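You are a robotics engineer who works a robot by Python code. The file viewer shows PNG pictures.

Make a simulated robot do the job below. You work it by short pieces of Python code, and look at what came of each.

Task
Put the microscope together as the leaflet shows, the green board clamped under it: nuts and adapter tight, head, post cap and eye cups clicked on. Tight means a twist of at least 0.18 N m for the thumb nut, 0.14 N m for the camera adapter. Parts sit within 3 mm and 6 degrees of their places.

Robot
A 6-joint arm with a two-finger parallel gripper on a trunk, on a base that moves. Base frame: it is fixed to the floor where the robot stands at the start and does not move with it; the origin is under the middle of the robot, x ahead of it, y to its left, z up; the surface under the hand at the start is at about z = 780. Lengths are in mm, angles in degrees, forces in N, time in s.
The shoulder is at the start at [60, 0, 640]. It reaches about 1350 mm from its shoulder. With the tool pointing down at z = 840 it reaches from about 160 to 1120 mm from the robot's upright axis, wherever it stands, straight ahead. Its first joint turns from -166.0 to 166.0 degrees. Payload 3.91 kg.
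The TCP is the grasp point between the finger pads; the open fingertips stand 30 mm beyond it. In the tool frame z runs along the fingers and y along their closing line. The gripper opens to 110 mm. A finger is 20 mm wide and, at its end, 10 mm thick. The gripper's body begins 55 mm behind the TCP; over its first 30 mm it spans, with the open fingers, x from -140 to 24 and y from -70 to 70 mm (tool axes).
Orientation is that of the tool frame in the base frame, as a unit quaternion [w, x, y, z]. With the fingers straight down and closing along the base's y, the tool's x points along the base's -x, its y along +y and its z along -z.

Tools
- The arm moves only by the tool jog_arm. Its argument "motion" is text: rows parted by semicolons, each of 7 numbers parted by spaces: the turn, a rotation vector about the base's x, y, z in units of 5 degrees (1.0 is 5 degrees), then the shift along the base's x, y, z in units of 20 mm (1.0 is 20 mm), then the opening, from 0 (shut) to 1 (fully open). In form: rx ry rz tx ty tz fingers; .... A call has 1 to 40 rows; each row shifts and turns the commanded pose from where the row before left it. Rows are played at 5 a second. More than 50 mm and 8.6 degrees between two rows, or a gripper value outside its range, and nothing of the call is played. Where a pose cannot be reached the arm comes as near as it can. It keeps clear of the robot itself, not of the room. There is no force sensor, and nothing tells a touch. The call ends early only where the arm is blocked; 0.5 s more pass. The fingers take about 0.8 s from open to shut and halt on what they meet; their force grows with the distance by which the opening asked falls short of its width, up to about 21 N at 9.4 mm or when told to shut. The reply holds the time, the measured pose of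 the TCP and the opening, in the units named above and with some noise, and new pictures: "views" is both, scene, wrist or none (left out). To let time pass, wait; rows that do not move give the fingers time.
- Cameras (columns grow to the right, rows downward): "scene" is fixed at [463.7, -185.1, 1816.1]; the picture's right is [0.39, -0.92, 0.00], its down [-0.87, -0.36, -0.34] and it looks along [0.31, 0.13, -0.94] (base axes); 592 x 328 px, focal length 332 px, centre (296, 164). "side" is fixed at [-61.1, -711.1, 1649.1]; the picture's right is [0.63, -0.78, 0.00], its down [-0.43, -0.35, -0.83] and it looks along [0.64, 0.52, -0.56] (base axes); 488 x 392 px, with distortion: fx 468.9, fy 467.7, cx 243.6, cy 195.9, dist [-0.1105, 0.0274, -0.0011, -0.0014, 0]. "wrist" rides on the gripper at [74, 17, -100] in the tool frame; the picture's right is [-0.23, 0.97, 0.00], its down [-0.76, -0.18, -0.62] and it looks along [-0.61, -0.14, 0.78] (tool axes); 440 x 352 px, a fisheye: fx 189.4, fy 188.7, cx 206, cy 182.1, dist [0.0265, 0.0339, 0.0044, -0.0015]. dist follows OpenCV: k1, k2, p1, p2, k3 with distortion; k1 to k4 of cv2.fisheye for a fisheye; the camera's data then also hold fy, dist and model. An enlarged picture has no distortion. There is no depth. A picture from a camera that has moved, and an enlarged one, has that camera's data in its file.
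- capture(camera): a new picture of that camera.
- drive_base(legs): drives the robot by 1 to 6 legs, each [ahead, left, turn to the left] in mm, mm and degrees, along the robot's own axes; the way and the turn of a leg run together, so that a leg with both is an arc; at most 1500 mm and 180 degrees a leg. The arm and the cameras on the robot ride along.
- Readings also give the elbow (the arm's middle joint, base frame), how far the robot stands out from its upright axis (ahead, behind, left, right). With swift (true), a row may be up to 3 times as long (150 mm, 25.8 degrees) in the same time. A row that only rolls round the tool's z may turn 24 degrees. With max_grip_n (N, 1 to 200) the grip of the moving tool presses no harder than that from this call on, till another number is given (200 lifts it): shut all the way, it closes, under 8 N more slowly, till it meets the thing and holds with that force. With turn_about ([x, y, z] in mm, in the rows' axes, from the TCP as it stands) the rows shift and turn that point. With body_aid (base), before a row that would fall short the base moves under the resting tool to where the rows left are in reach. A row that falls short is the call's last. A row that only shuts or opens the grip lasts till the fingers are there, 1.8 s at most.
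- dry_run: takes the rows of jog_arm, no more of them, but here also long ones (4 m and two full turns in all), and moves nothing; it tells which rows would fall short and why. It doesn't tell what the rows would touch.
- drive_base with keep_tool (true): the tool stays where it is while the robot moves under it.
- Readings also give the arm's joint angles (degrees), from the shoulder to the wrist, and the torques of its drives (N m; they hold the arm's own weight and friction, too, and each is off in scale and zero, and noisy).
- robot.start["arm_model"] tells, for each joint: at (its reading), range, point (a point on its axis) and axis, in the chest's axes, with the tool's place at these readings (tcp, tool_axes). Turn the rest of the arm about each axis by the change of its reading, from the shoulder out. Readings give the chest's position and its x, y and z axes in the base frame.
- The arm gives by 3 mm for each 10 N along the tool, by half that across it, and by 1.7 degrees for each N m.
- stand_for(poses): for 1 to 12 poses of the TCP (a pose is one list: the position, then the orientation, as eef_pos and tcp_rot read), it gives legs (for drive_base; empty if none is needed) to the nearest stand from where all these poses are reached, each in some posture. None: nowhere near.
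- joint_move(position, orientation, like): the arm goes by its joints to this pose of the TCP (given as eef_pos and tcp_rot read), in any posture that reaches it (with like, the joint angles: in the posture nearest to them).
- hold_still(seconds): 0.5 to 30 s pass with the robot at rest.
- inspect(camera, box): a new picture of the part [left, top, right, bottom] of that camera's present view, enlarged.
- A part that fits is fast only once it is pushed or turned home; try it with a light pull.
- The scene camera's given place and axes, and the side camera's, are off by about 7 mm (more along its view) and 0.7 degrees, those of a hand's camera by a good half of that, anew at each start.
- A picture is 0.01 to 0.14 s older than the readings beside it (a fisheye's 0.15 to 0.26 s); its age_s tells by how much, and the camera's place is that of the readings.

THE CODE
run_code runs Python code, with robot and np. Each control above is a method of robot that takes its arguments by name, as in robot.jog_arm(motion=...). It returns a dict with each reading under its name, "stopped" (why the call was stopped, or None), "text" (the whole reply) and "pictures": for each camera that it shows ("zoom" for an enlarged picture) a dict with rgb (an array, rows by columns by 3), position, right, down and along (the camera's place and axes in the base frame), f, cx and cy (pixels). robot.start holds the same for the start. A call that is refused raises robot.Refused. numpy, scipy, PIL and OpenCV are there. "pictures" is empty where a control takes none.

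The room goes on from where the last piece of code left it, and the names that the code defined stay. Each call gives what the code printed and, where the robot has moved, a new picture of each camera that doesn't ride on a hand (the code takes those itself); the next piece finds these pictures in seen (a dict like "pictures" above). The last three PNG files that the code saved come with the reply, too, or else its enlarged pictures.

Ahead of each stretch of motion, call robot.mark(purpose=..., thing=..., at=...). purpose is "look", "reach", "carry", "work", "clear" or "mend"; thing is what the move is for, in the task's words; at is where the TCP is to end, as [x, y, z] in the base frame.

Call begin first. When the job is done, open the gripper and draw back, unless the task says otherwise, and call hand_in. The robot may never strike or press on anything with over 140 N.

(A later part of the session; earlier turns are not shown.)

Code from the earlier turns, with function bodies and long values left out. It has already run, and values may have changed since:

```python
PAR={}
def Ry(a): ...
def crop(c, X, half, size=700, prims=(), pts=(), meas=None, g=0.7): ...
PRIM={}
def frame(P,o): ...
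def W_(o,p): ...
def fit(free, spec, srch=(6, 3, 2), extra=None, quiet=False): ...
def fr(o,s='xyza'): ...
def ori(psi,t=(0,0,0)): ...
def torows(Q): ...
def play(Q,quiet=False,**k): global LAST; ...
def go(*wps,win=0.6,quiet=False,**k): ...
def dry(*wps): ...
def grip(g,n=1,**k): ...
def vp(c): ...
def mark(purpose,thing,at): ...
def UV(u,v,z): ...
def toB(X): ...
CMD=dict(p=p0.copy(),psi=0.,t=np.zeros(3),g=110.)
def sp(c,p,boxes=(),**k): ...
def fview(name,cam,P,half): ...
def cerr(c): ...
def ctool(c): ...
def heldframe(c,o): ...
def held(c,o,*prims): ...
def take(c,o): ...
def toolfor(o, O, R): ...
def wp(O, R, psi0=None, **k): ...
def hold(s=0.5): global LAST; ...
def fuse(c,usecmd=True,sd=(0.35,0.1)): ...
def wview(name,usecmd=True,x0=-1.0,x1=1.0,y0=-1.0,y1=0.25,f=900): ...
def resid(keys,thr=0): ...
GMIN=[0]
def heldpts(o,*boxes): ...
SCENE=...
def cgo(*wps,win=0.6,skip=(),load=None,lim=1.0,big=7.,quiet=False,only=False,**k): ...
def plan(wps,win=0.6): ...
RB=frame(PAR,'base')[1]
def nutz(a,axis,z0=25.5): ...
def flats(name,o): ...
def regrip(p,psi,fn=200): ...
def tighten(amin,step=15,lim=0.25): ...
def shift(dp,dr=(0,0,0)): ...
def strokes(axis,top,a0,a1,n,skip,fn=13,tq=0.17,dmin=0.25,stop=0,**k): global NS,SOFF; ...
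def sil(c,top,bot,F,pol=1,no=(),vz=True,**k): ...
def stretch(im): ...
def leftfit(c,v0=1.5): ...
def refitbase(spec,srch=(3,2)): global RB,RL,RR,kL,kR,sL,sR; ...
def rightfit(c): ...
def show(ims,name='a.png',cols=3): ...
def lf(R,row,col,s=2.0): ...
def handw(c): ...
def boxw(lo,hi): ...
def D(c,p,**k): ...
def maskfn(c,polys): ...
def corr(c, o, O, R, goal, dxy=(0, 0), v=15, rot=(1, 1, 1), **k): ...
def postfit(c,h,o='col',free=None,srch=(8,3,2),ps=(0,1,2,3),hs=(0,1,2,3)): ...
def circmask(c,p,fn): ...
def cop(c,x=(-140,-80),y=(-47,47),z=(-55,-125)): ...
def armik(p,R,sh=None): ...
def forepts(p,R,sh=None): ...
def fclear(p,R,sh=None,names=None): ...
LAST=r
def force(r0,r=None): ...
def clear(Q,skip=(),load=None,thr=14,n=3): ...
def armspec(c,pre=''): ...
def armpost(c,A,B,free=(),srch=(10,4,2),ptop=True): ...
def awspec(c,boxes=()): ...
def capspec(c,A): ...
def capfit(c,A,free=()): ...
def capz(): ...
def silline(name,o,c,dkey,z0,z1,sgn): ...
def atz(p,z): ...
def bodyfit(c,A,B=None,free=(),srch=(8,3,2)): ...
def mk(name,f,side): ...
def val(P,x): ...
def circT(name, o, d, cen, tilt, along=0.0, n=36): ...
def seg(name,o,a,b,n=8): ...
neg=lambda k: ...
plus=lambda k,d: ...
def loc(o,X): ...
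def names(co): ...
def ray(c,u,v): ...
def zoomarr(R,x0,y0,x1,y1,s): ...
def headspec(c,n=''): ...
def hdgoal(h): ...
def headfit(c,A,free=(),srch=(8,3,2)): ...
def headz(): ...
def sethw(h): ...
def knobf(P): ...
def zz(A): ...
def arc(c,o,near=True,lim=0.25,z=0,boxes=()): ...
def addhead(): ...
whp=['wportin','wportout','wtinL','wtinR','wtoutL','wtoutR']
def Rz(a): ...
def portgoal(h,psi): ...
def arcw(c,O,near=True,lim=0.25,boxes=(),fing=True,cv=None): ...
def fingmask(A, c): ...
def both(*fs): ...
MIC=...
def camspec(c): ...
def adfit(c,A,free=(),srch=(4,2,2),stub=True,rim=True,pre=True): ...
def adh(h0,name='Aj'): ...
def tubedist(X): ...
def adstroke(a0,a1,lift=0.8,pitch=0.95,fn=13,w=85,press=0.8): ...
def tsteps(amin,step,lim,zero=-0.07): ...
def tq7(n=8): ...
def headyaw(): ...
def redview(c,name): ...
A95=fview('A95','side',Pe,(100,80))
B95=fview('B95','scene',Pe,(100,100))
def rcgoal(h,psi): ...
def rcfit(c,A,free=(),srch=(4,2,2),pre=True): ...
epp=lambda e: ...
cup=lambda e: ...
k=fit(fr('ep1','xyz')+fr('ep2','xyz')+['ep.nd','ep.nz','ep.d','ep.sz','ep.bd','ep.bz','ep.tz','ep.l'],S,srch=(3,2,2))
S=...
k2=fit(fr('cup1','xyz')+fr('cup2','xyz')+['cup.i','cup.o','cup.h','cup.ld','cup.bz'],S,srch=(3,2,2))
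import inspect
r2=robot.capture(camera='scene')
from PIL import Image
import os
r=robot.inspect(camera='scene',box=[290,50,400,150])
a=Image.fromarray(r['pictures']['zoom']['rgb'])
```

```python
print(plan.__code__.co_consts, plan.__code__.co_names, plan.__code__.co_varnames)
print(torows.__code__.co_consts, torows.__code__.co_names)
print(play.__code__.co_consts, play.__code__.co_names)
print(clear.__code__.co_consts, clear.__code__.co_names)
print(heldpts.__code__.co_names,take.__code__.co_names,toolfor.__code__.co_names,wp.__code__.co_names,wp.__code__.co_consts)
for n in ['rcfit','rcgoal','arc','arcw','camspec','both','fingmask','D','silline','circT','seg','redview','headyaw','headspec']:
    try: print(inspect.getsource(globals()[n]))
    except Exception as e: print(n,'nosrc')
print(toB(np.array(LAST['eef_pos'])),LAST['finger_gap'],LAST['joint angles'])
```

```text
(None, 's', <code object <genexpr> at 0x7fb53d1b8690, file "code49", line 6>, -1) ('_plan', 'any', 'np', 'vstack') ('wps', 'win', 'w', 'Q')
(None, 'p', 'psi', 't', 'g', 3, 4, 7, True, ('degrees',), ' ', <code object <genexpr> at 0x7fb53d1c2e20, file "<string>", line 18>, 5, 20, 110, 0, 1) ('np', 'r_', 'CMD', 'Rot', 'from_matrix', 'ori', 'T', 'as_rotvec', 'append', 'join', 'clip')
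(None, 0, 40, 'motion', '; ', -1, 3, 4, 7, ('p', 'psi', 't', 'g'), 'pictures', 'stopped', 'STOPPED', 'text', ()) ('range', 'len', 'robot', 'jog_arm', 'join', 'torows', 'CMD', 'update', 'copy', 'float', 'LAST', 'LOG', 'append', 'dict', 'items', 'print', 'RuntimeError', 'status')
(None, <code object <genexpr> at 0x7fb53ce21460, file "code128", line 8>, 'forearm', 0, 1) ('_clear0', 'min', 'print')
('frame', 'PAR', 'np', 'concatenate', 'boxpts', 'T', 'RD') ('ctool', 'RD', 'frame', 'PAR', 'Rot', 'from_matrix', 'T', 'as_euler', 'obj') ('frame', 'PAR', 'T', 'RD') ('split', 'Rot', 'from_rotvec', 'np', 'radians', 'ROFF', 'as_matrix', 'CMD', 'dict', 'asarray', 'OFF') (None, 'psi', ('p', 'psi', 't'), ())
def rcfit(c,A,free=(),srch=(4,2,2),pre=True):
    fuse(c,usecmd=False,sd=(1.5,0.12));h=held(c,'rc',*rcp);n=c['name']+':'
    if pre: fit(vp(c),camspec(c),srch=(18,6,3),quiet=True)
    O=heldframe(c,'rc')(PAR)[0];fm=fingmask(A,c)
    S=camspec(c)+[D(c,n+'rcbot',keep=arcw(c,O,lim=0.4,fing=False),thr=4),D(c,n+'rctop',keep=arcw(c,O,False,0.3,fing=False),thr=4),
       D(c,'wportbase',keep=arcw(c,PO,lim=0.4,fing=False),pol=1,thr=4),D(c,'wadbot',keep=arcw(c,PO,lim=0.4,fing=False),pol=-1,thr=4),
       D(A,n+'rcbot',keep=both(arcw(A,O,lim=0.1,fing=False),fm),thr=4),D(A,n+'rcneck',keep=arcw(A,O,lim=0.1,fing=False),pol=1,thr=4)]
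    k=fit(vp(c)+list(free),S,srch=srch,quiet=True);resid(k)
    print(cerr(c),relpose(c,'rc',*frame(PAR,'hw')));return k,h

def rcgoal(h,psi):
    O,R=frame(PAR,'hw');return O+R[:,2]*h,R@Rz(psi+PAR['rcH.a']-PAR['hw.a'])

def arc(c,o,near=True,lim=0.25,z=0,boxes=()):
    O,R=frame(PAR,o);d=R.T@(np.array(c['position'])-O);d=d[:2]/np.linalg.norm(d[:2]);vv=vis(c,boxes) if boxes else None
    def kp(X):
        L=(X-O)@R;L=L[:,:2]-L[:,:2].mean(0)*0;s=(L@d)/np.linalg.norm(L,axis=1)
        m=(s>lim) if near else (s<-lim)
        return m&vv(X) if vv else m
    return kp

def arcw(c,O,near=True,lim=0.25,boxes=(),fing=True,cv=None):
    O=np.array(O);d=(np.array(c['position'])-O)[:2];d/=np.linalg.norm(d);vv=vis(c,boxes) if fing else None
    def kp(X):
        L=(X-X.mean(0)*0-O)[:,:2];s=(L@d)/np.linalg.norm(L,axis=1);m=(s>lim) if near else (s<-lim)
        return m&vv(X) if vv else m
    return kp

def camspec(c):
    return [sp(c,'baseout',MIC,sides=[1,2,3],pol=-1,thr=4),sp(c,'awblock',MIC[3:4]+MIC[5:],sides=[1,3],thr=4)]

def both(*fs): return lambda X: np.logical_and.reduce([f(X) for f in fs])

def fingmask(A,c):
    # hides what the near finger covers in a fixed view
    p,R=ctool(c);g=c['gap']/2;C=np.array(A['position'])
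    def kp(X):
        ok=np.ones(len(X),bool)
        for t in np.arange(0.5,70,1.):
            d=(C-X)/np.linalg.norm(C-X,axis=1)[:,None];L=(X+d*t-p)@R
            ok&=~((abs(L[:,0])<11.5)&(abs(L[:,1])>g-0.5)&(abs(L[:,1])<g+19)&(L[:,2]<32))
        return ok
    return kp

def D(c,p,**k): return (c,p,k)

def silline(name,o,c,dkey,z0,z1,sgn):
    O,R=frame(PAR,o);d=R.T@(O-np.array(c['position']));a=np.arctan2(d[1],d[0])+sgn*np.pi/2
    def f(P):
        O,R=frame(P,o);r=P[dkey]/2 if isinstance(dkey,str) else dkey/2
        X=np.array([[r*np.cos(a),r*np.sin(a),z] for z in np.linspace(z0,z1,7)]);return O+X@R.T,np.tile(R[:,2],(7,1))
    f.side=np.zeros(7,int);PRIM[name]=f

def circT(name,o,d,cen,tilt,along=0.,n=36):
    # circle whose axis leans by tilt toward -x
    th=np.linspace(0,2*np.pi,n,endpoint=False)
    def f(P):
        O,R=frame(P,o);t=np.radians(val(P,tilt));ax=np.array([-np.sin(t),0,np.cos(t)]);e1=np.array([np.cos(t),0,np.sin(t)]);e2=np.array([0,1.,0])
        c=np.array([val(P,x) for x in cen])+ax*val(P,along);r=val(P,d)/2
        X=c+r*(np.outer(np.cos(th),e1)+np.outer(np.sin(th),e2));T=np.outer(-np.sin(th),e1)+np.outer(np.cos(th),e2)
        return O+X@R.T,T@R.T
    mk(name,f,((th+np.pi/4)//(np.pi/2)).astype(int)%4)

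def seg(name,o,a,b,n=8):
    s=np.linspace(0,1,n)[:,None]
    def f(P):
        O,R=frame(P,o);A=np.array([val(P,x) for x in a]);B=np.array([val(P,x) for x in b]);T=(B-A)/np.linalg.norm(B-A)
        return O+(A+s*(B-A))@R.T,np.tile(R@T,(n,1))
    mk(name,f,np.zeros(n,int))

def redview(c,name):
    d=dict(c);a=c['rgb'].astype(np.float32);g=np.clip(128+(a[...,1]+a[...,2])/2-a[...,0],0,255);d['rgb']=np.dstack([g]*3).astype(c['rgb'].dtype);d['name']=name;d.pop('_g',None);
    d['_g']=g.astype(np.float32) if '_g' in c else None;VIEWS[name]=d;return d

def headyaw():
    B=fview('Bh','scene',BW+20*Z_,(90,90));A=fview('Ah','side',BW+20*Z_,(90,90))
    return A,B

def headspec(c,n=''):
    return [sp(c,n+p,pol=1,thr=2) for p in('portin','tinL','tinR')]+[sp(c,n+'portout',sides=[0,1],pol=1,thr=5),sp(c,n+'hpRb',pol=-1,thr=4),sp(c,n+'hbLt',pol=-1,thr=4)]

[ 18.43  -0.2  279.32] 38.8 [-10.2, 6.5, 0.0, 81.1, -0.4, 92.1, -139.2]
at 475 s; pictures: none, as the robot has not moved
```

```python
SCENE['red']=([1,-21,223],[41,20,271]);GMIN[0]=0
p0=CMD['p'].copy()
E1=frame(PAR,'ep1')[0]
hov=E1+[0,1.5,30.9+10]
wa=[dict(g=54,T=0.6,s=1),dict(p=p0+[0,0,42],v=110)]
wb=[dict(p=atz(p0+0.35*(hov-p0),p0[2]+42),psi=146,g=48,v=220),dict(p=hov+[0,0,60],psi=140,t=np.zeros(3),g=44,v=220),dict(p=hov,v=110)]
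GMIN[0]=39.5
Q=cgo(*wa,*wb,skip=('red','adap'),only=True);print(len(Q))
Q=cgo(*wa,*wb,only=True)
print(np.round(Q[:12],1))
```

```text
clearance (20 rows): fingers-ep1 12.7@20.0
forearm (162.6, 'red')
20
clearance (20 rows): fingers-red -1.5@0.7, fingers-adap 12.7@0.7, fingers-ep1 12.7@20.0
forearm (162.6, 'red')
[[ 822.3  115.2 1083.7  149.5   -0.3   -0.3    0.     3.1]
 [ 822.3  115.2 1083.7  149.5   -0.3   -0.3    0.    11.8]
 [ 822.3  115.2 1083.7  149.5   -0.3   -0.3    0.    26. ]
 [ 822.3  115.2 1086.7  149.5   -0.3   -0.3    0.    40.9]
 [ 822.3  115.2 1096.5  149.5   -0.3   -0.3    0.    50.2]
 [ 821.1  108.9 1110.   149.3   -0.3   -0.3    0.    53.6]
 [ 817.6   89.3 1121.1  148.7   -0.3   -0.3    0.    52.6]
 [ 811.7   56.6 1124.9  147.6   -0.3   -0.3    0.    50.8]
 [ 804.7   18.1 1116.8  146.4   -0.3   -0.3    0.    48.9]
 [ 798.3  -17.  1099.6  145.3   -0.2   -0.3    0.    47.6]
 [ 792.6  -48.8 1073.4  144.3   -0.2   -0.2    0.    46.9]
 [ 787.   -79.6 1044.8  143.4   -0.2   -0.2    0.    46.3]]
at 475 s; pictures: none, as the robot has not moved
```

```python
mark('clear','red camera',p0+[0,0,55])
grip(54,2)
print(LAST['finger_gap'])
GMIN[0]=0
wa=[dict(p=p0+[0,0,58],v=110)]
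wb=[dict(p=atz(p0+0.35*(hov-p0),p0[2]+50),psi=146,g=48,v=220),dict(p=hov+[0,0,60],psi=140,t=np.zeros(3),g=44,v=220),dict(p=hov,v=110)]
Q=cgo(*wa,*wb,only=True,skip=('red',))
Q=cgo(*wa,*wb,only=True)
print(np.round(Q[:8],1))
A100=fview('A100','side',UV(21,0,240),(70,70));B100=fview('B100','scene',UV(21,0,240),(70,70))
show([crop(A100,UV(21,0,240),60),crop(B100,UV(21,0,240),60)],'a.png',2)
```

```text
t=475.4 pos=[821.8, 113.7, 1083.0] psi=149.5 err=[-0.47 -1.52 -0.65] rot=[-0.03  0.02 -0.24] gap=53.9 tq=[-0.7, -32.3, -1.07, -17.84, 0.3, 0.34, -0.12] j=[-10.2, 6.4, 0.0, 81.3, -0.4, 91.9, -139.2]
53.9
clearance (18 rows): fingers-ep1 12.7@18.0
forearm (166.0, 'red')
clearance (18 rows): fingers-red 5.6@2.3, fingers-ep1 12.7@18.0
forearm (166.0, 'red')
[[ 822.3  115.2 1087.4  149.5   -0.3   -0.3    0.    54. ]
 [ 822.3  115.2 1097.9  149.5   -0.3   -0.3    0.    54. ]
 [ 822.2  114.7 1114.7  149.5   -0.3   -0.3    0.    54. ]
 [ 820.3  104.4 1129.5  149.1   -0.3   -0.3    0.    53.4]
 [ 816.1   80.9 1136.8  148.4   -0.3   -0.3    0.    52.1]
 [ 809.6   45.3 1134.6  147.2   -0.3   -0.3    0.    50.2]
 [ 802.9    8.5 1122.   146.1   -0.3   -0.3    0.    48.5]
 [ 796.9  -24.8 1101.2  145.    -0.2   -0.2    0.    47.4]]
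at 475 s; pictures: scene, side, a.png
```

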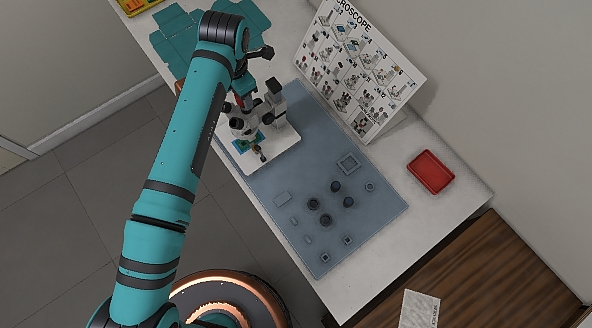

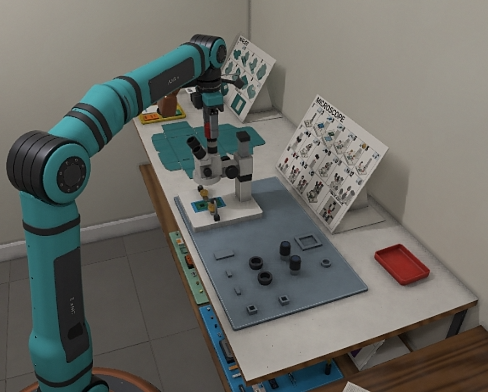

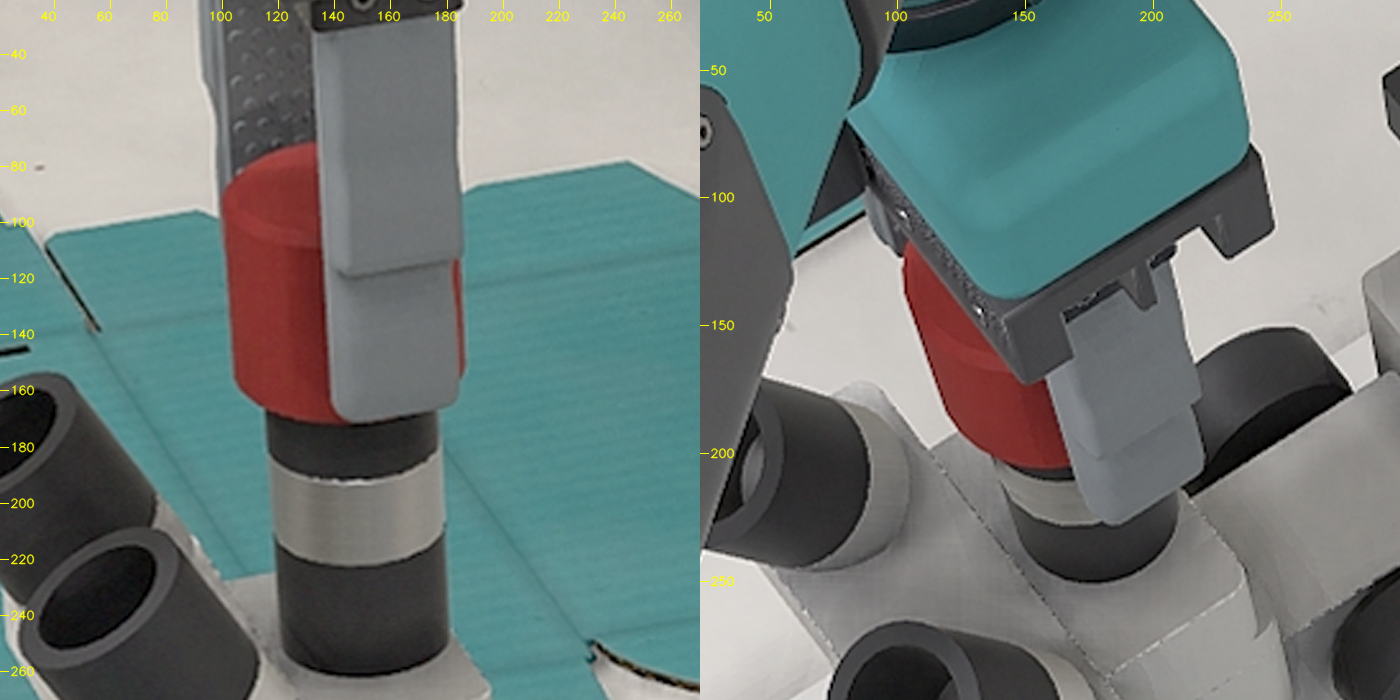

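```python
mark('reach','eyepiece',E1+[0,0,4.7])
cgo(*wa,*wb)
hold(0.5)
W101=wview('W101');fuse(W101,usecmd=False)
B101=fview('B101','scene',E1,(90,90))
show([crop(W101,E1+[0,0,-15],45,prims=epp('ep1')),crop(W101,E1+[0,0,-15],110,prims=epp('ep1')+epp('ep2')+cup('cup1')+cup('cup2'))],'a.png',2)
```

```text
clearance (18 rows): fingers-red 5.6@2.3, fingers-ep1 12.7@18.0
forearm (166.0, 'red')
t=480.1 pos=[768.1, -193.7, 879.6] psi=140.0 err=[ 1.58 -0.98 -0.23] rot=[0.15 0.07 0.01] gap=44.5 tq=[-1.56, -31.24, -1.56, -17.18, 0.23, 0.17, -0.07] j=[17.9, 4.6, 0.0, 104.9, 0.2, 70.5, -158.1]
at 481 s; pictures: scene, side, a.png
```

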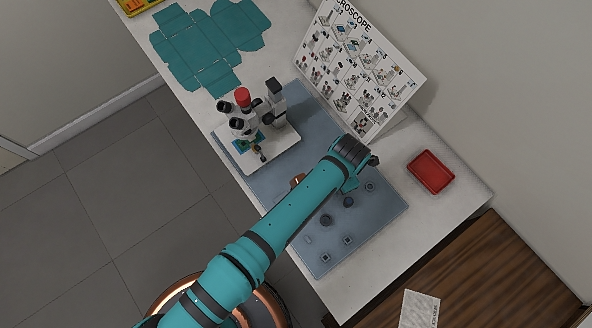

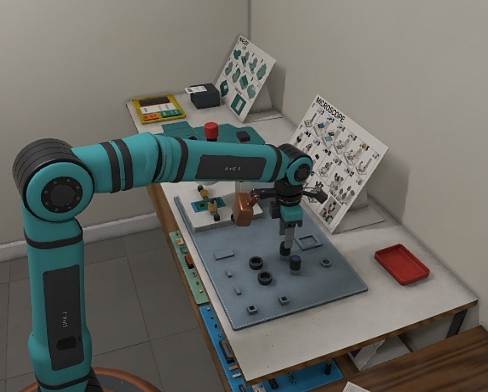

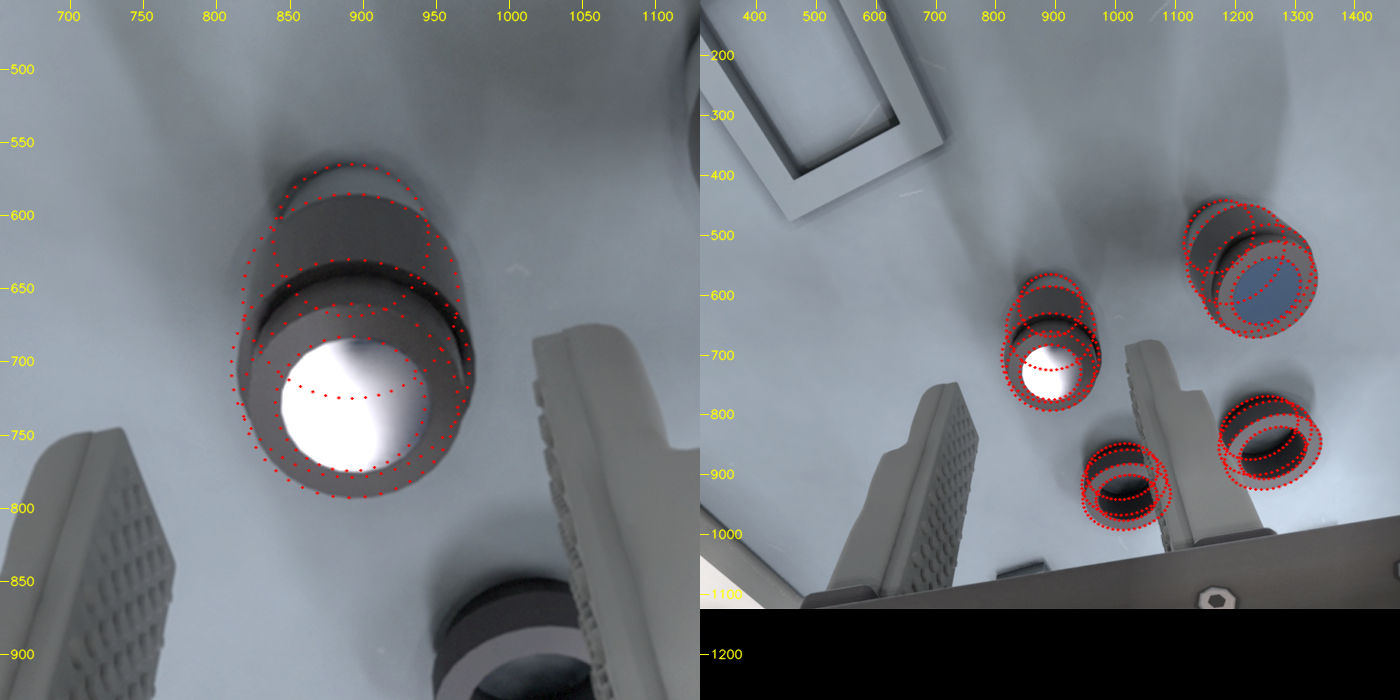

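```python
def epspec(c,e,n='',O=None):
    O=frame(PAR,e)[0] if O is None else O
    return [D(c,n+e+'top',keep=arcw(c,O,False,0.1,fing=False),thr=4),D(c,n+e+'top',keep=arcw(c,O,True,0.5,fing=False),thr=4),
            D(c,n+e+'sh',keep=arcw(c,O,True,0.3,fing=False),pol=1,thr=4),D(c,n+e+'lens',thr=5)]
print(E1)
k=fit(['ep1.x','ep1.y'],epspec(W101,'ep1'),srch=(6,3,2));resid(k)
E1n=frame(PAR,'ep1')[0];Tc,Rc=ctool(W101);print(E1n,Tc,Rc.T@(E1n-Tc))
k=fit(['ep2.x','ep2.y'],epspec(W101,'ep2'),srch=(6,3,2));resid(k);print(frame(PAR,'ep2')[0])
show([crop(W101,E1+[0,0,-15],35,prims=epp('ep1')),crop(W101,frame(PAR,'ep2')[0]+[0,0,-15],35,prims=epp('ep2'))],'a.png',2)
```

```text
[ 766.52 -194.22  838.93]
ep1.x=765.93(0.03)  ep1.y=-194.59(0.03)
   res W101/ep1top:7:0.23 W101/ep1top:7:0.23 W101/ep1sh:15:0.29 W101/ep1lens:27:0.42
W101/ep1lens:27:0.42 W101/ep1sh:15:0.29 W101/ep1top:7:0.23 W101/ep1top:7:0.23
[ 765.93 -194.59  838.93] [ 766.86 -193.29  879.94] [ 0.25  1.64 41.01]
ep2.x=734.54(0.02)  ep2.y=-247.89(0.03)
   res W101/ep2top:13:0.17 W101/ep2top:13:0.17 W101/ep2sh:19:0.23 W101/ep2lens:7:0.24
W101/ep2lens:7:0.24 W101/ep2sh:19:0.23 W101/ep2top:13:0.17 W101/ep2top:13:0.17
[ 734.54 -247.89  838.81]
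at 481 s; pictures: a.png
```

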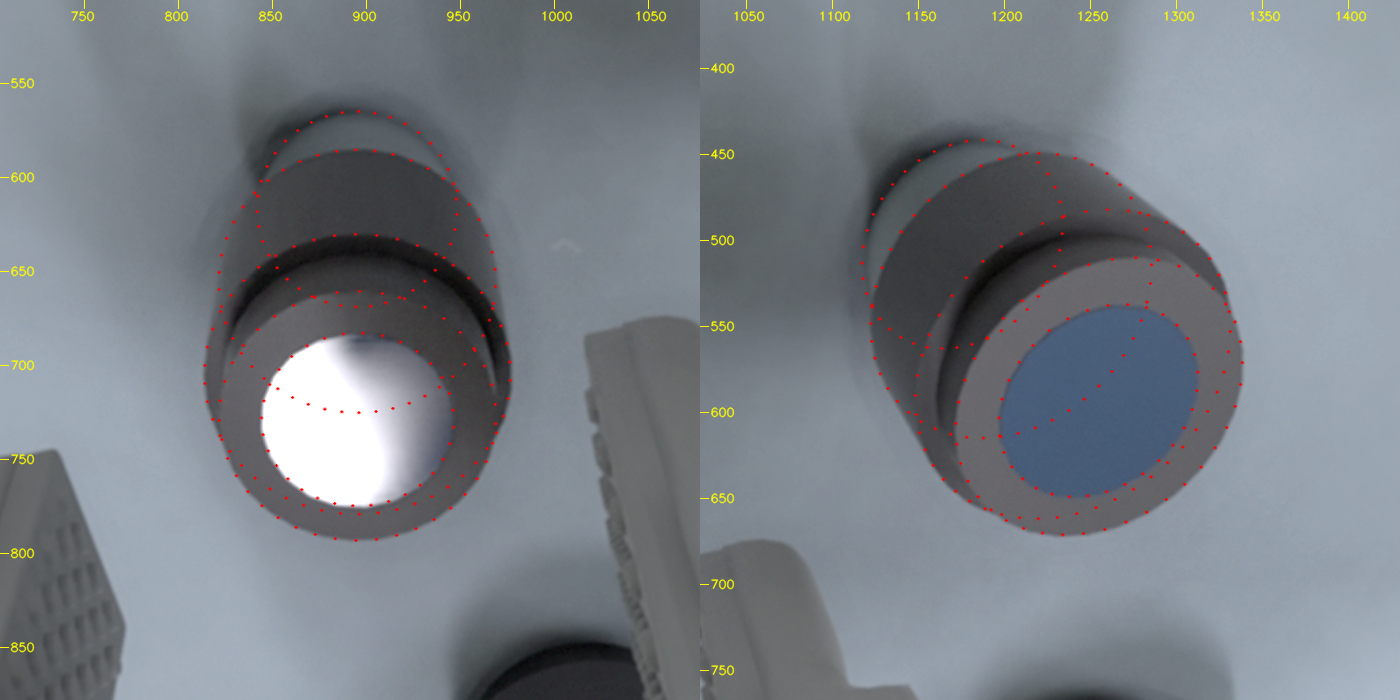

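```python
tgt=CMD['p']+(E1n+[0,0,4.7]-Tc)
cgo(dict(p=atz(tgt,tgt[2]+22),g=40,v=60),dict(p=tgt,v=60),skip=('ep1',))
grip(0,2)
hold(0.5)
W102=wview('W102');fuse(W102,usecmd=False)
print(ctool(W102)[0],LAST['finger_gap'])
k=fit(['ep1.x','ep1.y','ep1.z'],epspec(W102,'ep1')[:2]+epspec(W102,'ep1')[3:]+[D(W102,'ep1sh',keep=arcw(W102,E1n,True,0.6,fing=False),pol=1,thr=4),D(W102,'ep1end',keep=arcw(W102,E1n,True,0.6,fing=False),pol=-1,thr=3)],srch=(6,3,2));resid(k)
Tc,Rc=ctool(W102);print(Rc.T@(frame(PAR,'ep1')[0]-Tc))
show([crop(W102,E1+[0,0,-15],35,prims=epp('ep1')),crop(W102,E1+[0,0,-15],35)],'a.png',2)
```

```text
clearance (7 rows): fingers-ep2 12.2@7.0
forearm (189.7, 'ep2')
t=482.2 pos=[766.0, -194.5, 843.9] psi=140.0 err=[ 0.41 -0.48  0.39] rot=[0.33 0.24 0.01] gap=40.3 tq=[-1.35, -30.66, -1.22, -16.55, 0.38, 0.25, -0.05] j=[18.1, 5.5, 0.0, 107.7, 0.2, 67.0, -158.2]
t=483.0 pos=[766.3, -194.0, 843.6] psi=140.0 err=[0.71 0.02 0.09] rot=[-0.15 -0.07  0.01] gap=28.6 tq=[0.05, -31.18, -1.4, -16.2, 0.13, 0.41, -0.1] j=[17.9, 5.4, 0.0, 107.8, -0.1, 66.6, -158.0]
[ 766.24 -194.14  844.43] 28.6
ep1.x=766.11(0.12)  ep1.y=-194.02(0.14)  ep1.z=838.27(0.40)
   res W102/ep1top:3:0.25 W102/ep1top:3:0.25 W102/ep1lens:8:0.85 W102/ep1sh:13:0.25 W102/ep1end:7:0.67
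W102/ep1end:7:0.67 W102/ep1lens:8:0.85 W102/ep1sh:13:0.25 W102/ep1top:3:0.25 W102/ep1top:3:0.25
[-0.19 -0.02  6.17]
at 484 s; pictures: scene, side, a.png
```

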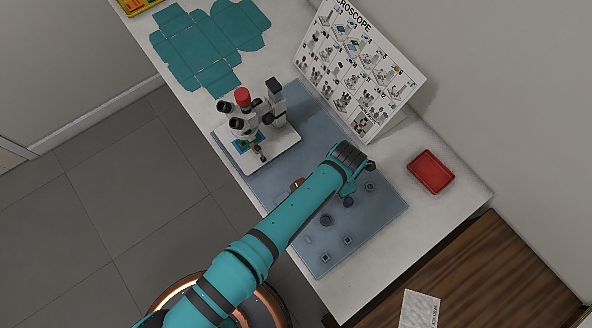

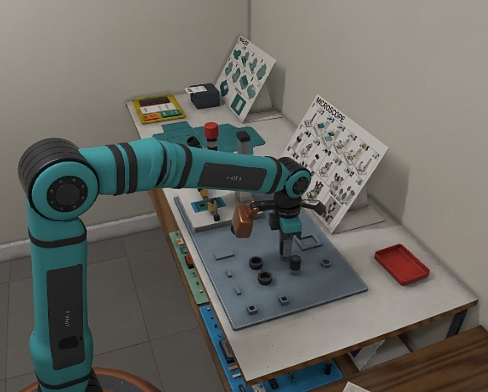

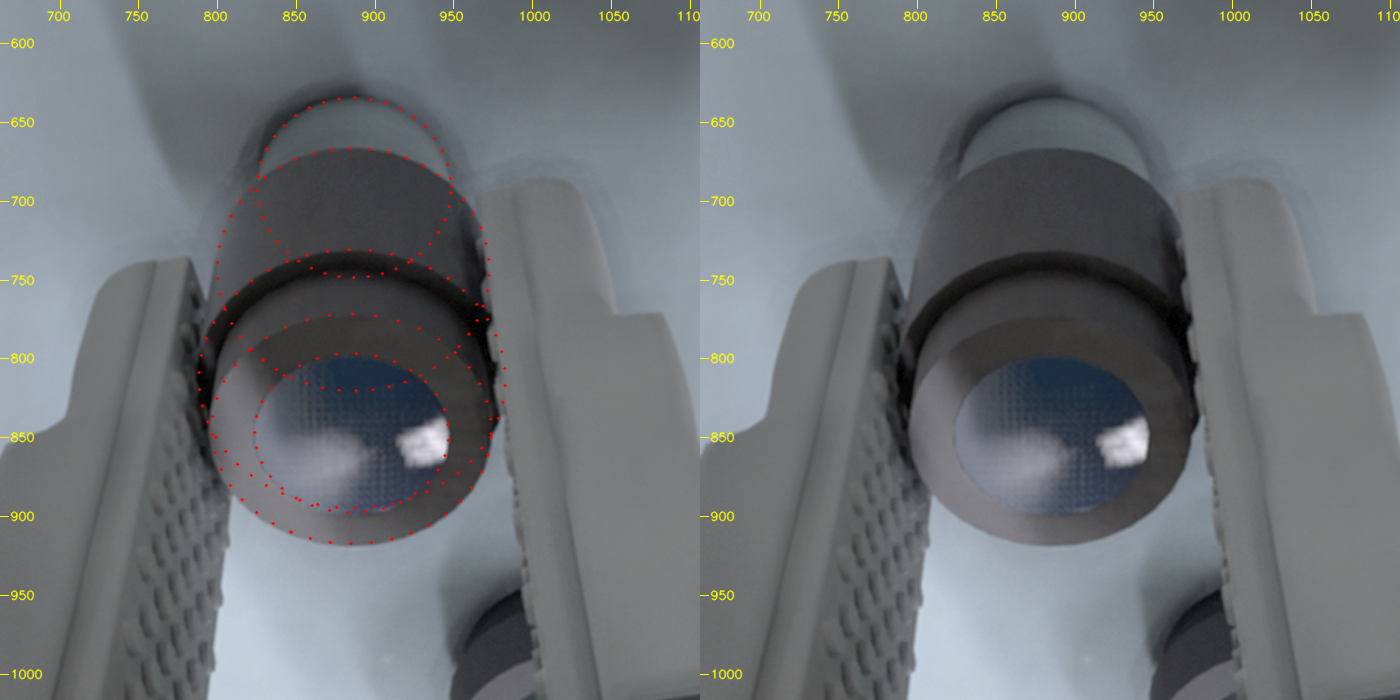

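```python
PAR['ep1.z']=838.7
k=fit(['ep1.x','ep1.y'],epspec(W102,'ep1')[:2]+epspec(W102,'ep1')[3:]+[D(W102,'ep1sh',keep=arcw(W102,E1n,True,0.6,fing=False),pol=1,thr=4)],srch=(4,3,2))
take(W102,'ep1');print({k:round(float(v),2) for k,v in PAR.items() if k.startswith('ep1H')})
SCENE.pop('ep1',None)
def tubeframe(side):
    O,R=frame(PAR,'hw');return O+R@np.array([PAR['hd.tx'],side*PAR['hd.ty'],PAR['hd.tz']]),R@Ry(-30)
print(Ry(-30))
def epgoal(o,side,h,psi=149.5):
    M,Rt=tubeframe(side);return M+Rt[:,2]*h,Rt@Rz(psi+PAR[o+'H.a']-PAR['hw.a'])
To,Ro=toolfor('ep1',*epgoal('ep1',1,30.2));print(toB(To),np.round(RB.T@Ro,3))
def epw(o,side,h,**k): return wp(*toolfor(o,*epgoal(o,side,h)),psi0=149.5,**k)
HOV=51.7+5
w1=epw('ep1',1,HOV+35,v=200);w2=epw('ep1',1,HOV,v=50)
p0=CMD['p'].copy()
path=[dict(p=p0+[0,0,70],v=140),dict(p=atz(p0+0.45*(w1['p']-p0),w1['p'][2]-5),psi=145,t=w1['t']*0.6,v=220),w1,w2]
load=heldpts('ep1',((-15,-15,-30.2),(15,15,0)),((-11.5,-11.5,-52),(11.5,11.5,-30)))
Q=cgo(*path,load=load,only=True)
print(np.round(Q,1));print(dry(*path))
```

```text
ep1.x=766.27(0.03)  ep1.y=-194.18(0.03)
   res W102/ep1top:3:0.21 W102/ep1top:3:0.21 W102/ep1lens:8:0.79 W102/ep1sh:13:0.17
{'ep1H.x': -0.05, 'ep1H.y': 0.0, 'ep1H.z': -5.73, 'ep1H.a': -140.03, 'ep1H.p': 0.03, 'ep1H.r': 0.14}
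[[ 0.87 -0.   -0.5 ]
 [ 0.    1.   -0.  ]
 [ 0.5   0.    0.87]]
[-52.61  30.24 250.1 ] [[ 0.86 -0.    0.51]
 [-0.   -1.    0.  ]
 [ 0.51 -0.   -0.86]]
clearance (21 rows): load-hdL -4.8@21.0, load-mat 1.9@0.3, load-red 11.0@14.0
forearm (193.9, 'ep2')
[[ 765.6 -194.   848.3  140.     0.     0.     0.     0. ]
 [ 765.6 -194.   861.8  140.     0.     0.     0.     0. ]
 [ 765.6 -193.1  883.9  140.    -0.    -0.1    0.     0. ]
 [ 765.2 -184.4  912.1  140.3   -0.5   -0.9    0.     0. ]
 [ 764.5 -166.7  941.7  140.8   -1.4   -2.5    0.     0. ]
 [ 763.5 -140.4  972.5  141.5   -2.8   -4.9    0.     0. ]
 [ 762.4 -112.  1003.7  142.3   -4.3   -7.5    0.     0. ]
 [ 761.3  -83.6 1034.9  143.2   -5.9  -10.1    0.     0. ]
 [ 760.2  -55.1 1065.7  144.    -7.4  -12.6    0.     0. ]
 [ 759.   -24.2 1089.3  144.8   -8.8  -15.1    0.     0. ]
 [ 757.6    9.8 1103.1  145.6  -10.   -17.3    0.     0. ]
 [ 756.2   47.  1107.4  146.4  -11.2  -19.2    0.     0. ]
 [ 754.7   85.3 1108.2  147.2  -12.3  -21.1    0.     0. ]
 [ 753.2  123.6 1109.1  147.9  -13.4  -23.     0.     0. ]
 [ 752.1  158.6 1109.3  148.7  -14.4  -24.8    0.     0. ]
 [ 752.9  181.1 1106.6  149.2  -15.1  -26.     0.     0. ]
 [ 755.4  190.5 1101.   149.4  -15.4  -26.5    0.     0. ]
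 [ 759.4  189.2 1093.   149.4  -15.4  -26.6    0.     0. ]
 [ 762.9  187.2 1086.2  149.4  -15.4  -26.6    0.     0. ]
 [ 765.   186.  1082.1  149.4  -15.4  -26.6    0.     0. ]
 [ 765.7  185.5 1080.6  149.4  -15.4  -26.6    0.     0. ]]
every row is in reach
None
at 484 s; pictures: scene, side
```

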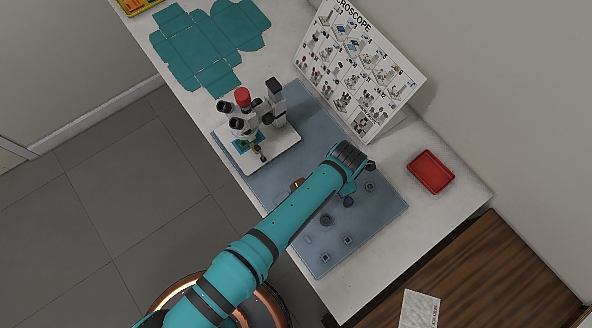

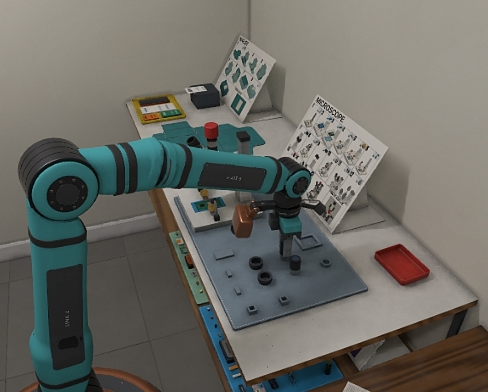

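```python
path=[dict(p=p0+[0,0,70],v=140),dict(p=UV(-45,-110,295),psi=146,t=w1['t']*0.75,v=220),w1,w2]
Q=cgo(*path,load=load,only=True,skip=('hdL',))
def loadtube(Q,load):
    out=[]
    for q in Q:
        R=ori(q[3],q[4:7]);X=q[:3]+load@R.T;out.append(round(float(tubedist(X)),1))
    return out
print(loadtube(Q,load))
mark('carry','eyepiece',epw('ep1',1,30.2)['p'])
cgo(*path,load=load,skip=('hdL',))
hold(0.6)
M,Rt=tubeframe(1)
W103=wview('W103');fuse(W103,usecmd=False,sd=(1.5,0.12))
A103=fview('A103','side',M+Rt[:,2]*10,(60,60));B103=fview('B103','scene',M+Rt[:,2]*10,(60,60))
h=held(W103,'ep1',*epp('ep1'))
show([crop(W103,M+Rt[:,2]*20,50,prims=h+['wtinL','wtoutL']),crop(W103,M+Rt[:,2]*20,130,prims=h+whp+['baseout','awblock','whblock']),crop(A103,M+Rt[:,2]*10,45,prims=h+['wtinL','wtoutL','wtinR','wtoutR']),crop(B103,M+Rt[:,2]*10,45,prims=h+['wtinL','wtoutL','wtinR','wtoutR'])],'a.png',2)
```

```text
clearance (20 rows): load-mat 1.9@0.3
forearm (193.7, 'hdR')
[231.3, 232.4, 233.2, 226.5, 210.5, 185.7, 159.3, 132.9, 106.6, 80.3, 54.2, 27.3, 25.9, 32.4, 33.7, 29.5, 20.3, 12.2, 7.3, 5.5]
clearance (20 rows): load-mat 1.9@0.3
forearm (193.7, 'hdR')
t=488.5 pos=[765.8, 185.3, 1081.0] psi=149.4 err=[ 0.06 -0.24  0.37] rot=[-0.02  0.13 -0.21] gap=28.6 tq=[-0.54, -23.34, -1.2, -18.45, -0.25, -0.18, -0.11] j=[-25.3, -3.8, 0.0, 96.0, -26.2, 71.1, -119.0]
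at 489 s; pictures: scene, side, a.png
```

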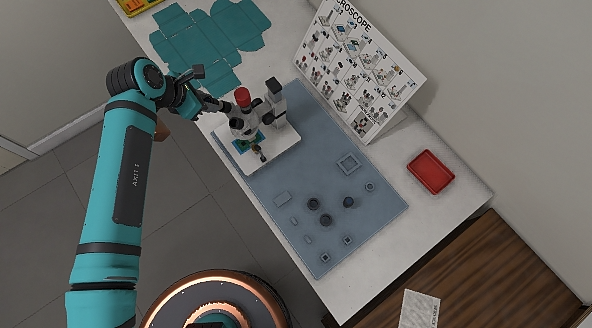

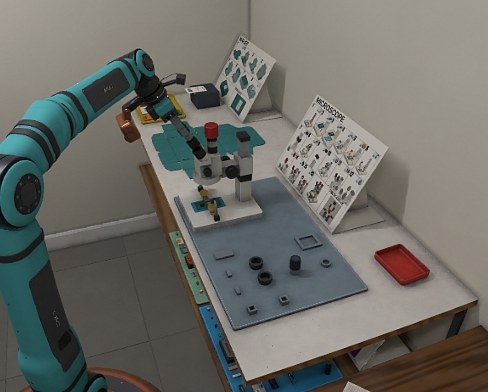

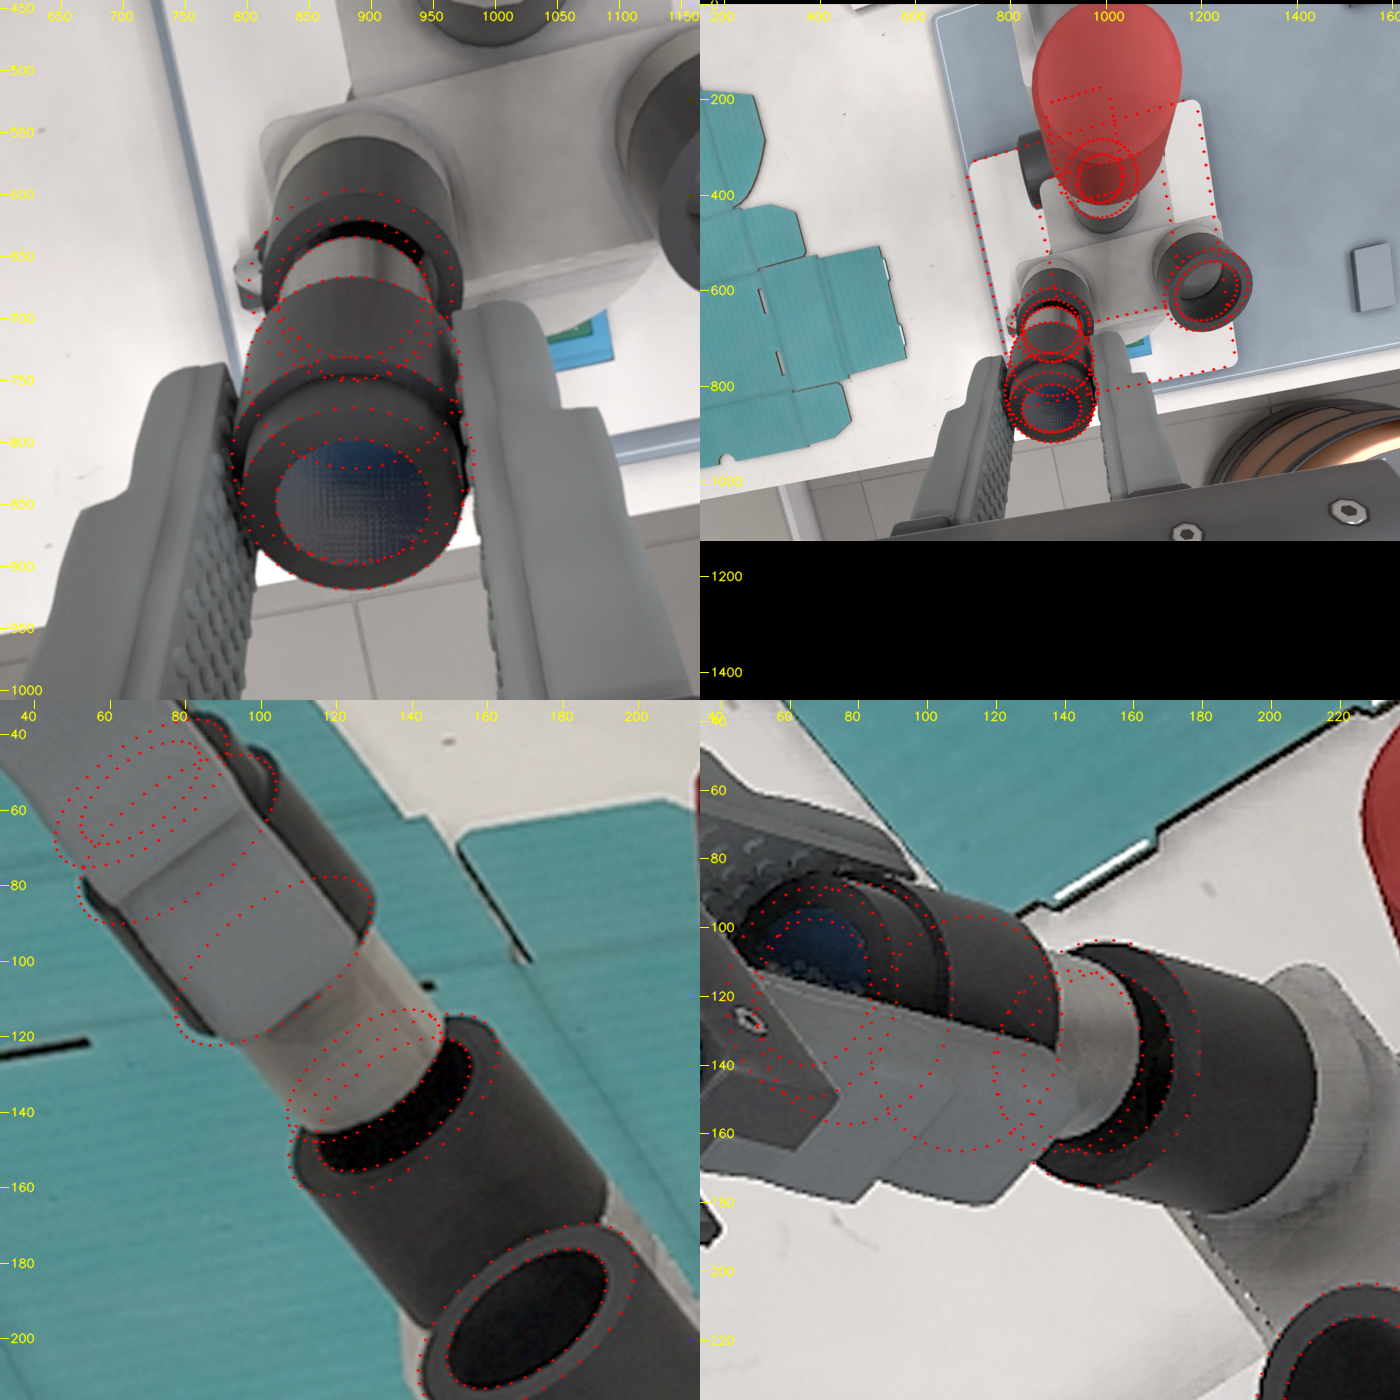

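```python
def arcT(c,O,ax,near=True,lim=0.25,hi=1.01):
    O=np.array(O);d=np.array(c['position'])-O;d=d-ax*(d@ax);d/=np.linalg.norm(d)
    def kp(X):
        L=X-O;L=L-np.outer(L@ax,ax);s=(L@d)/np.linalg.norm(L,axis=1)
        return ((s>lim)&(s<hi)) if near else (s<-lim)
    return kp
def silF(name,ff,c,dk,z0,z1,sgn):
    O,R=ff(PAR);C=R.T@(np.array(c['position'])-O);r0=val(PAR,dk)/2
    a=np.arctan2(C[1],C[0])+sgn*np.arccos(r0/np.hypot(*C[:2]))
    def f(P):
        O,R=ff(P);r=val(P,dk)/2
        X=np.array([[r*np.cos(a),r*np.sin(a),z] for z in np.linspace(z0,z1,7)]);return O+X@R.T,np.tile(R[:,2],(7,1))
    f.side=np.zeros(7,int);PRIM[name]=f;return name
def tubeF(side):
    def f(P):
        O,R=frame(P,'hw');return O+R@np.array([P['hd.tx'],side*P['hd.ty'],P['hd.tz']]),R@Ry(-30)
    return f
def eprel(c,o,side):
    M,Rt=tubeframe(side);Oh,Rh=heldframe(c,o)(PAR);ax=Rt.T@Rh[:,2]
    end=Rt.T@(Oh+Rh[:,2]*PAR['ep.bz']-M);top=Rt.T@(Oh-M)
    print('end',np.round(end,2),'top',np.round(top,2),'lean',np.round(np.degrees(ax[:2]),2));return end
def epfit(c,A,B,o,side,free=(),srch=(4,2,2),inside=False,quiet=True):
    fuse(c,usecmd=False,sd=(1.5,0.12));h=held(c,o,*epp(o));n=c['name']+':'+o
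    M,Rt=tubeframe(side);ax=Rt[:,2];Oh,Rh=heldframe(c,o)(PAR);s='L' if side>0 else 'R';s2='R' if side>0 else 'L'
    hfn=heldframe(c,o);S=[]
    S+=[D(c,n+'top',keep=arcT(c,Oh,ax,False,0.5),thr=4),D(c,n+'lens',thr=4),D(c,n+'sh',keep=arcT(c,Oh,ax,True,0.7),thr=4)]
    if not inside: S+=[D(v,n+'end',keep=arcT(v,Oh,ax,True,0.5),thr=6) for v in(c,A,B)]+[D(v,'wtin'+s,keep=arcT(v,M,ax,True,0.45),thr=2) for v in(c,A,B)]
    for v in(c,A,B):
        for sg in(1,-1):
            if v is A and side<0 or v is A and side>0: S.append(D(v,silF(f'ts{v["name"]}{sg}',tubeF(side),v,'hd.to',-3,-12,sg),thr=6))
            else: S.append(D(v,silF(f'ts{v["name"]}{sg}',tubeF(side),v,'hd.to',-4,-14,sg),thr=6))
    for sg in(1,-1): S.append(D(A,silF(f'bs{A["name"]}{sg}',hfn,A,'ep.bd',-36,-46 if not inside else -40,sg),thr=4))
    S+=[D(B,n+'sh',keep=both(arcT(B,Oh,ax,True,0.2),fingmask(B,c)),thr=6)]
    S+=[D(v,'wtin'+s2,thr=2) for v in(c,A,B) if side>0]
    S+=[sp(c,'baseout',MIC,sides=[1,2,3],pol=-1,thr=4)]
    k=fit(vp(c)+list(free),S,srch=srch,quiet=quiet);resid(k);print(cerr(c));eprel(c,o,side);return k,h,S
P0=dict(PAR)
k,h,S=epfit(W103,A103,B103,'ep1',1,free=['hw.x','hw.y','hw.z','ep1H.x','ep1H.y','ep1H.z','ep.bd','ep.bz'],quiet=False)
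def epshow(c,A,B,side,h,k=None,ex=()):
    M,Rt=tubeframe(side);pr=h+['wtinL','wtoutL','wtinR','wtoutR']+list(ex)
    show([crop(c,M+Rt[:,2]*15,35,prims=pr,meas=k),crop(A,M+Rt[:,2]*8,32,prims=pr,meas=k),crop(B,M+Rt[:,2]*8,32,prims=pr,meas=k)],'a.png',3)
epshow(W103,A103,B103,1,h,k)
```

```text
W103_0=1.32(0.22)  W103_1=0.84(0.32)  W103_2=0.31(0.20)  W103_3=0.01(0.10)  W103_4=-0.02(0.06)  W103_5=0.14(0.05)  hw.x=825.14(0.08)  hw.y=114.31(0.08)  hw.z=1013.71(0.10)  ep1H.x=-0.25(0.07)  ep1H.y=0.04(0.04)  ep1H.z=-5.33(0.12)  ep.bd=22.98(0.14)  ep.bz=-51.82(0.20)
   res W103/W103:ep1top:12:0.26 W103/W103:ep1lens:15:0.68 W103/W103:ep1sh:11:0.14 W103/W103:ep1end:14:0.14 A103/W103:ep1end:12:0.17 B103/W103:ep1end:13:0.37 W103/wtinL:11:0.23 A103/wtinL:12:0.42 B103/wtinL:12:0.21 W103/tsW1031:7:0.27 W103/tsW103-1:5:0.90 A103/tsA1031:7:0.04 A103/tsA103-1:7:0.94 B103/tsB1031:7:0.25 B103/tsB103-1:7:0.06 A103/bsA1031:7:0.52 A103/bsA103-1:7:0.40 B103/W103:ep1sh:9:0.09 W103/wtinR:16:0.32 A103/wtinR:36:0.11 B103/wtinR:36:0.36 W103/baseout:6:0.03
A103/W103:ep1end:12:0.17 A103/bsA103-1:7:0.40 A103/bsA1031:7:0.52 A103/tsA103-1:7:0.94 A103/tsA1031:7:0.04 A103/wtinL:12:0.42 A103/wtinR:36:0.11 B103/W103:ep1end:13:0.37 B103/W103:ep1sh:9:0.09 B103/tsB103-1:7:0.06 B103/tsB1031:7:0.25 B103/wtinL:12:0.21 B103/wtinR:36:0.36 W103/W103:ep1end:14:0.14 W103/W103:ep1lens:15:0.68 W103/W103:ep1sh:11:0.14 W103/W103:ep1top:12:0.26 W103/baseout:6:0.03 W103/tsW103-1:5:0.90 W103/tsW1031:7:0.27 W103/wtinL:11:0.23 W103/wtinR:16:0.32
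(array([0.49, 0.29, 0.04]), array([ 0.04,  0.25, -0.06]))
end [0.49 0.92 6.23] top [ 0.54  0.94 58.04] lean [0.06 0.02]
at 489 s; pictures: a.png
```

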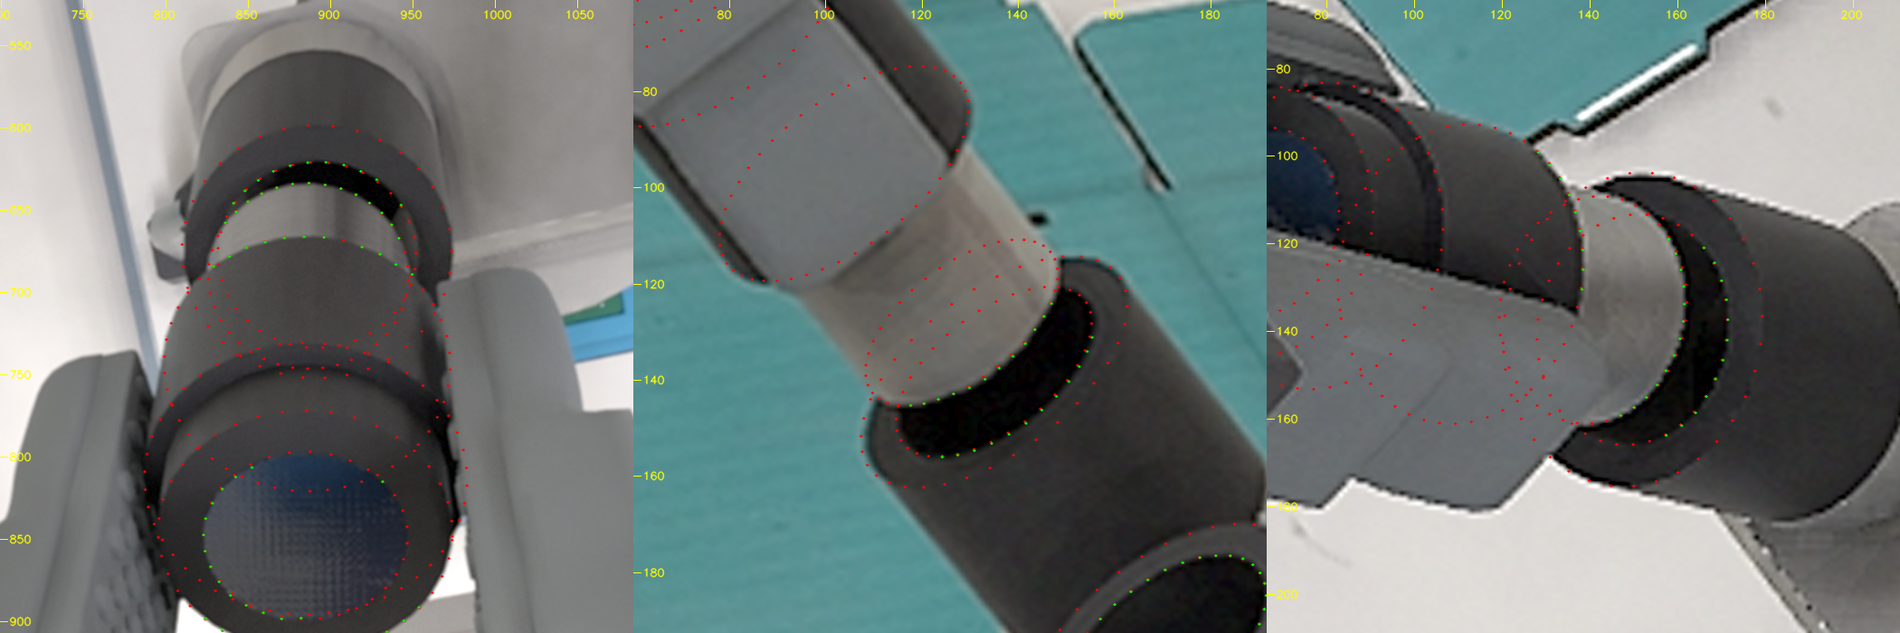

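```python
def epcorr(c,o,side,hh,dxy=(0,0),v=15,rot=(1,1,1),**k):
    O,R=epgoal(o,side,0);M,Rt=tubeframe(side)
    w=corr(c,o,O,R,(0,0,hh),v=v,rot=rot,**k);w['p']=w['p']+Rt@np.r_[dxy,0];return w
w=epcorr(W103,'ep1',1,51.9+1.3,s=1);print(w,CMD)
go(w);hold(0.6)
def look3(n,side,h=10):
    M,Rt=tubeframe(side)
    c=wview('W%s'%n);A=fview('A%s'%n,'side',M+Rt[:,2]*h,(60,60));B=fview('B%s'%n,'scene',M+Rt[:,2]*h,(60,60));return c,A,B
W104,A104,B104=look3(104,1)
k,h,S=epfit(W104,A104,B104,'ep1',1,free=['hw.x','hw.y','hw.z'],srch=(3,2,1.5),quiet=False)
epshow(W104,A104,B104,1,h,k)
```

```text
{'p': array([ 766.98,  183.74, 1076.17]), 'psi': 149.47227165711115, 't': array([-15.46, -26.63,   0.  ]), 'v': 15, 's': 1} {'p': array([ 765.74,  185.54, 1080.63]), 'psi': 149.40953282935868, 't': array([-15.45, -26.57,   0.  ]), 'g': 0.0}
t=490.3 pos=[767.3, 183.5, 1077.2] psi=149.5 err=[ 0.32 -0.24  1.03] rot=[ 0.02  0.18 -0.27] gap=28.6 tq=[-0.57, -23.48, -1.41, -18.55, -0.36, -0.25, -0.01] j=[-25.1, -3.8, 0.0, 96.5, -26.2, 70.7, -119.1]
W104_0=0.25(0.17)  W104_1=0.04(0.19)  W104_2=-0.85(0.11)  W104_3=0.15(0.05)  W104_4=-0.00(0.04)  W104_5=0.12(0.05)  hw.x=825.14(0.07)  hw.y=114.32(0.07)  hw.z=1013.72(0.10)
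   res W104/W104:ep1top:14:0.29 W104/W104:ep1lens:15:0.74 W104/W104:ep1sh:10:0.19 W104/W104:ep1end:13:0.34 A104/W104:ep1end:13:0.17 B104/W104:ep1end:12:0.27 W104/wtinL:10:0.36 A104/wtinL:12:0.46 B104/wtinL:12:0.21 W104/tsW1041:6:0.43 W104/tsW104-1:2:1.52 A104/tsA1041:7:0.04 A104/tsA104-1:7:0.89 B104/tsB1041:7:0.28 B104/tsB104-1:7:0.05 A104/bsA1041:7:0.61 A104/bsA104-1:6:0.35 B104/W104:ep1sh:9:0.05 W104/wtinR:32:0.34 A104/wtinR:36:0.10 B104/wtinR:36:0.31 W104/baseout:9:0.10
A104/W104:ep1end:13:0.17 A104/bsA104-1:6:0.35 A104/bsA1041:7:0.61 A104/tsA104-1:7:0.89 A104/tsA1041:7:0.04 A104/wtinL:12:0.46 A104/wtinR:36:0.10 B104/W104:ep1end:12:0.27 B104/W104:ep1sh:9:0.05 B104/tsB104-1:7:0.05 B104/tsB1041:7:0.28 B104/wtinL:12:0.21 B104/wtinR:36:0.31 W104/W104:ep1end:13:0.34 W104/W104:ep1lens:15:0.74 W104/W104:ep1sh:10:0.19 W104/W104:ep1top:14:0.29 W104/baseout:9:0.10 W104/tsW104-1:2:1.52 W104/tsW1041:6:0.43 W104/wtinL:10:0.36 W104/wtinR:32:0.34
(array([-0.01, -0.11,  0.6 ]), array([ 0.21,  0.25, -0.09]))
end [-0.   -0.49  1.98] top [ 0.08 -0.59 53.8 ] lean [ 0.09 -0.11]
at 491 s; pictures: scene, side, a.png
```

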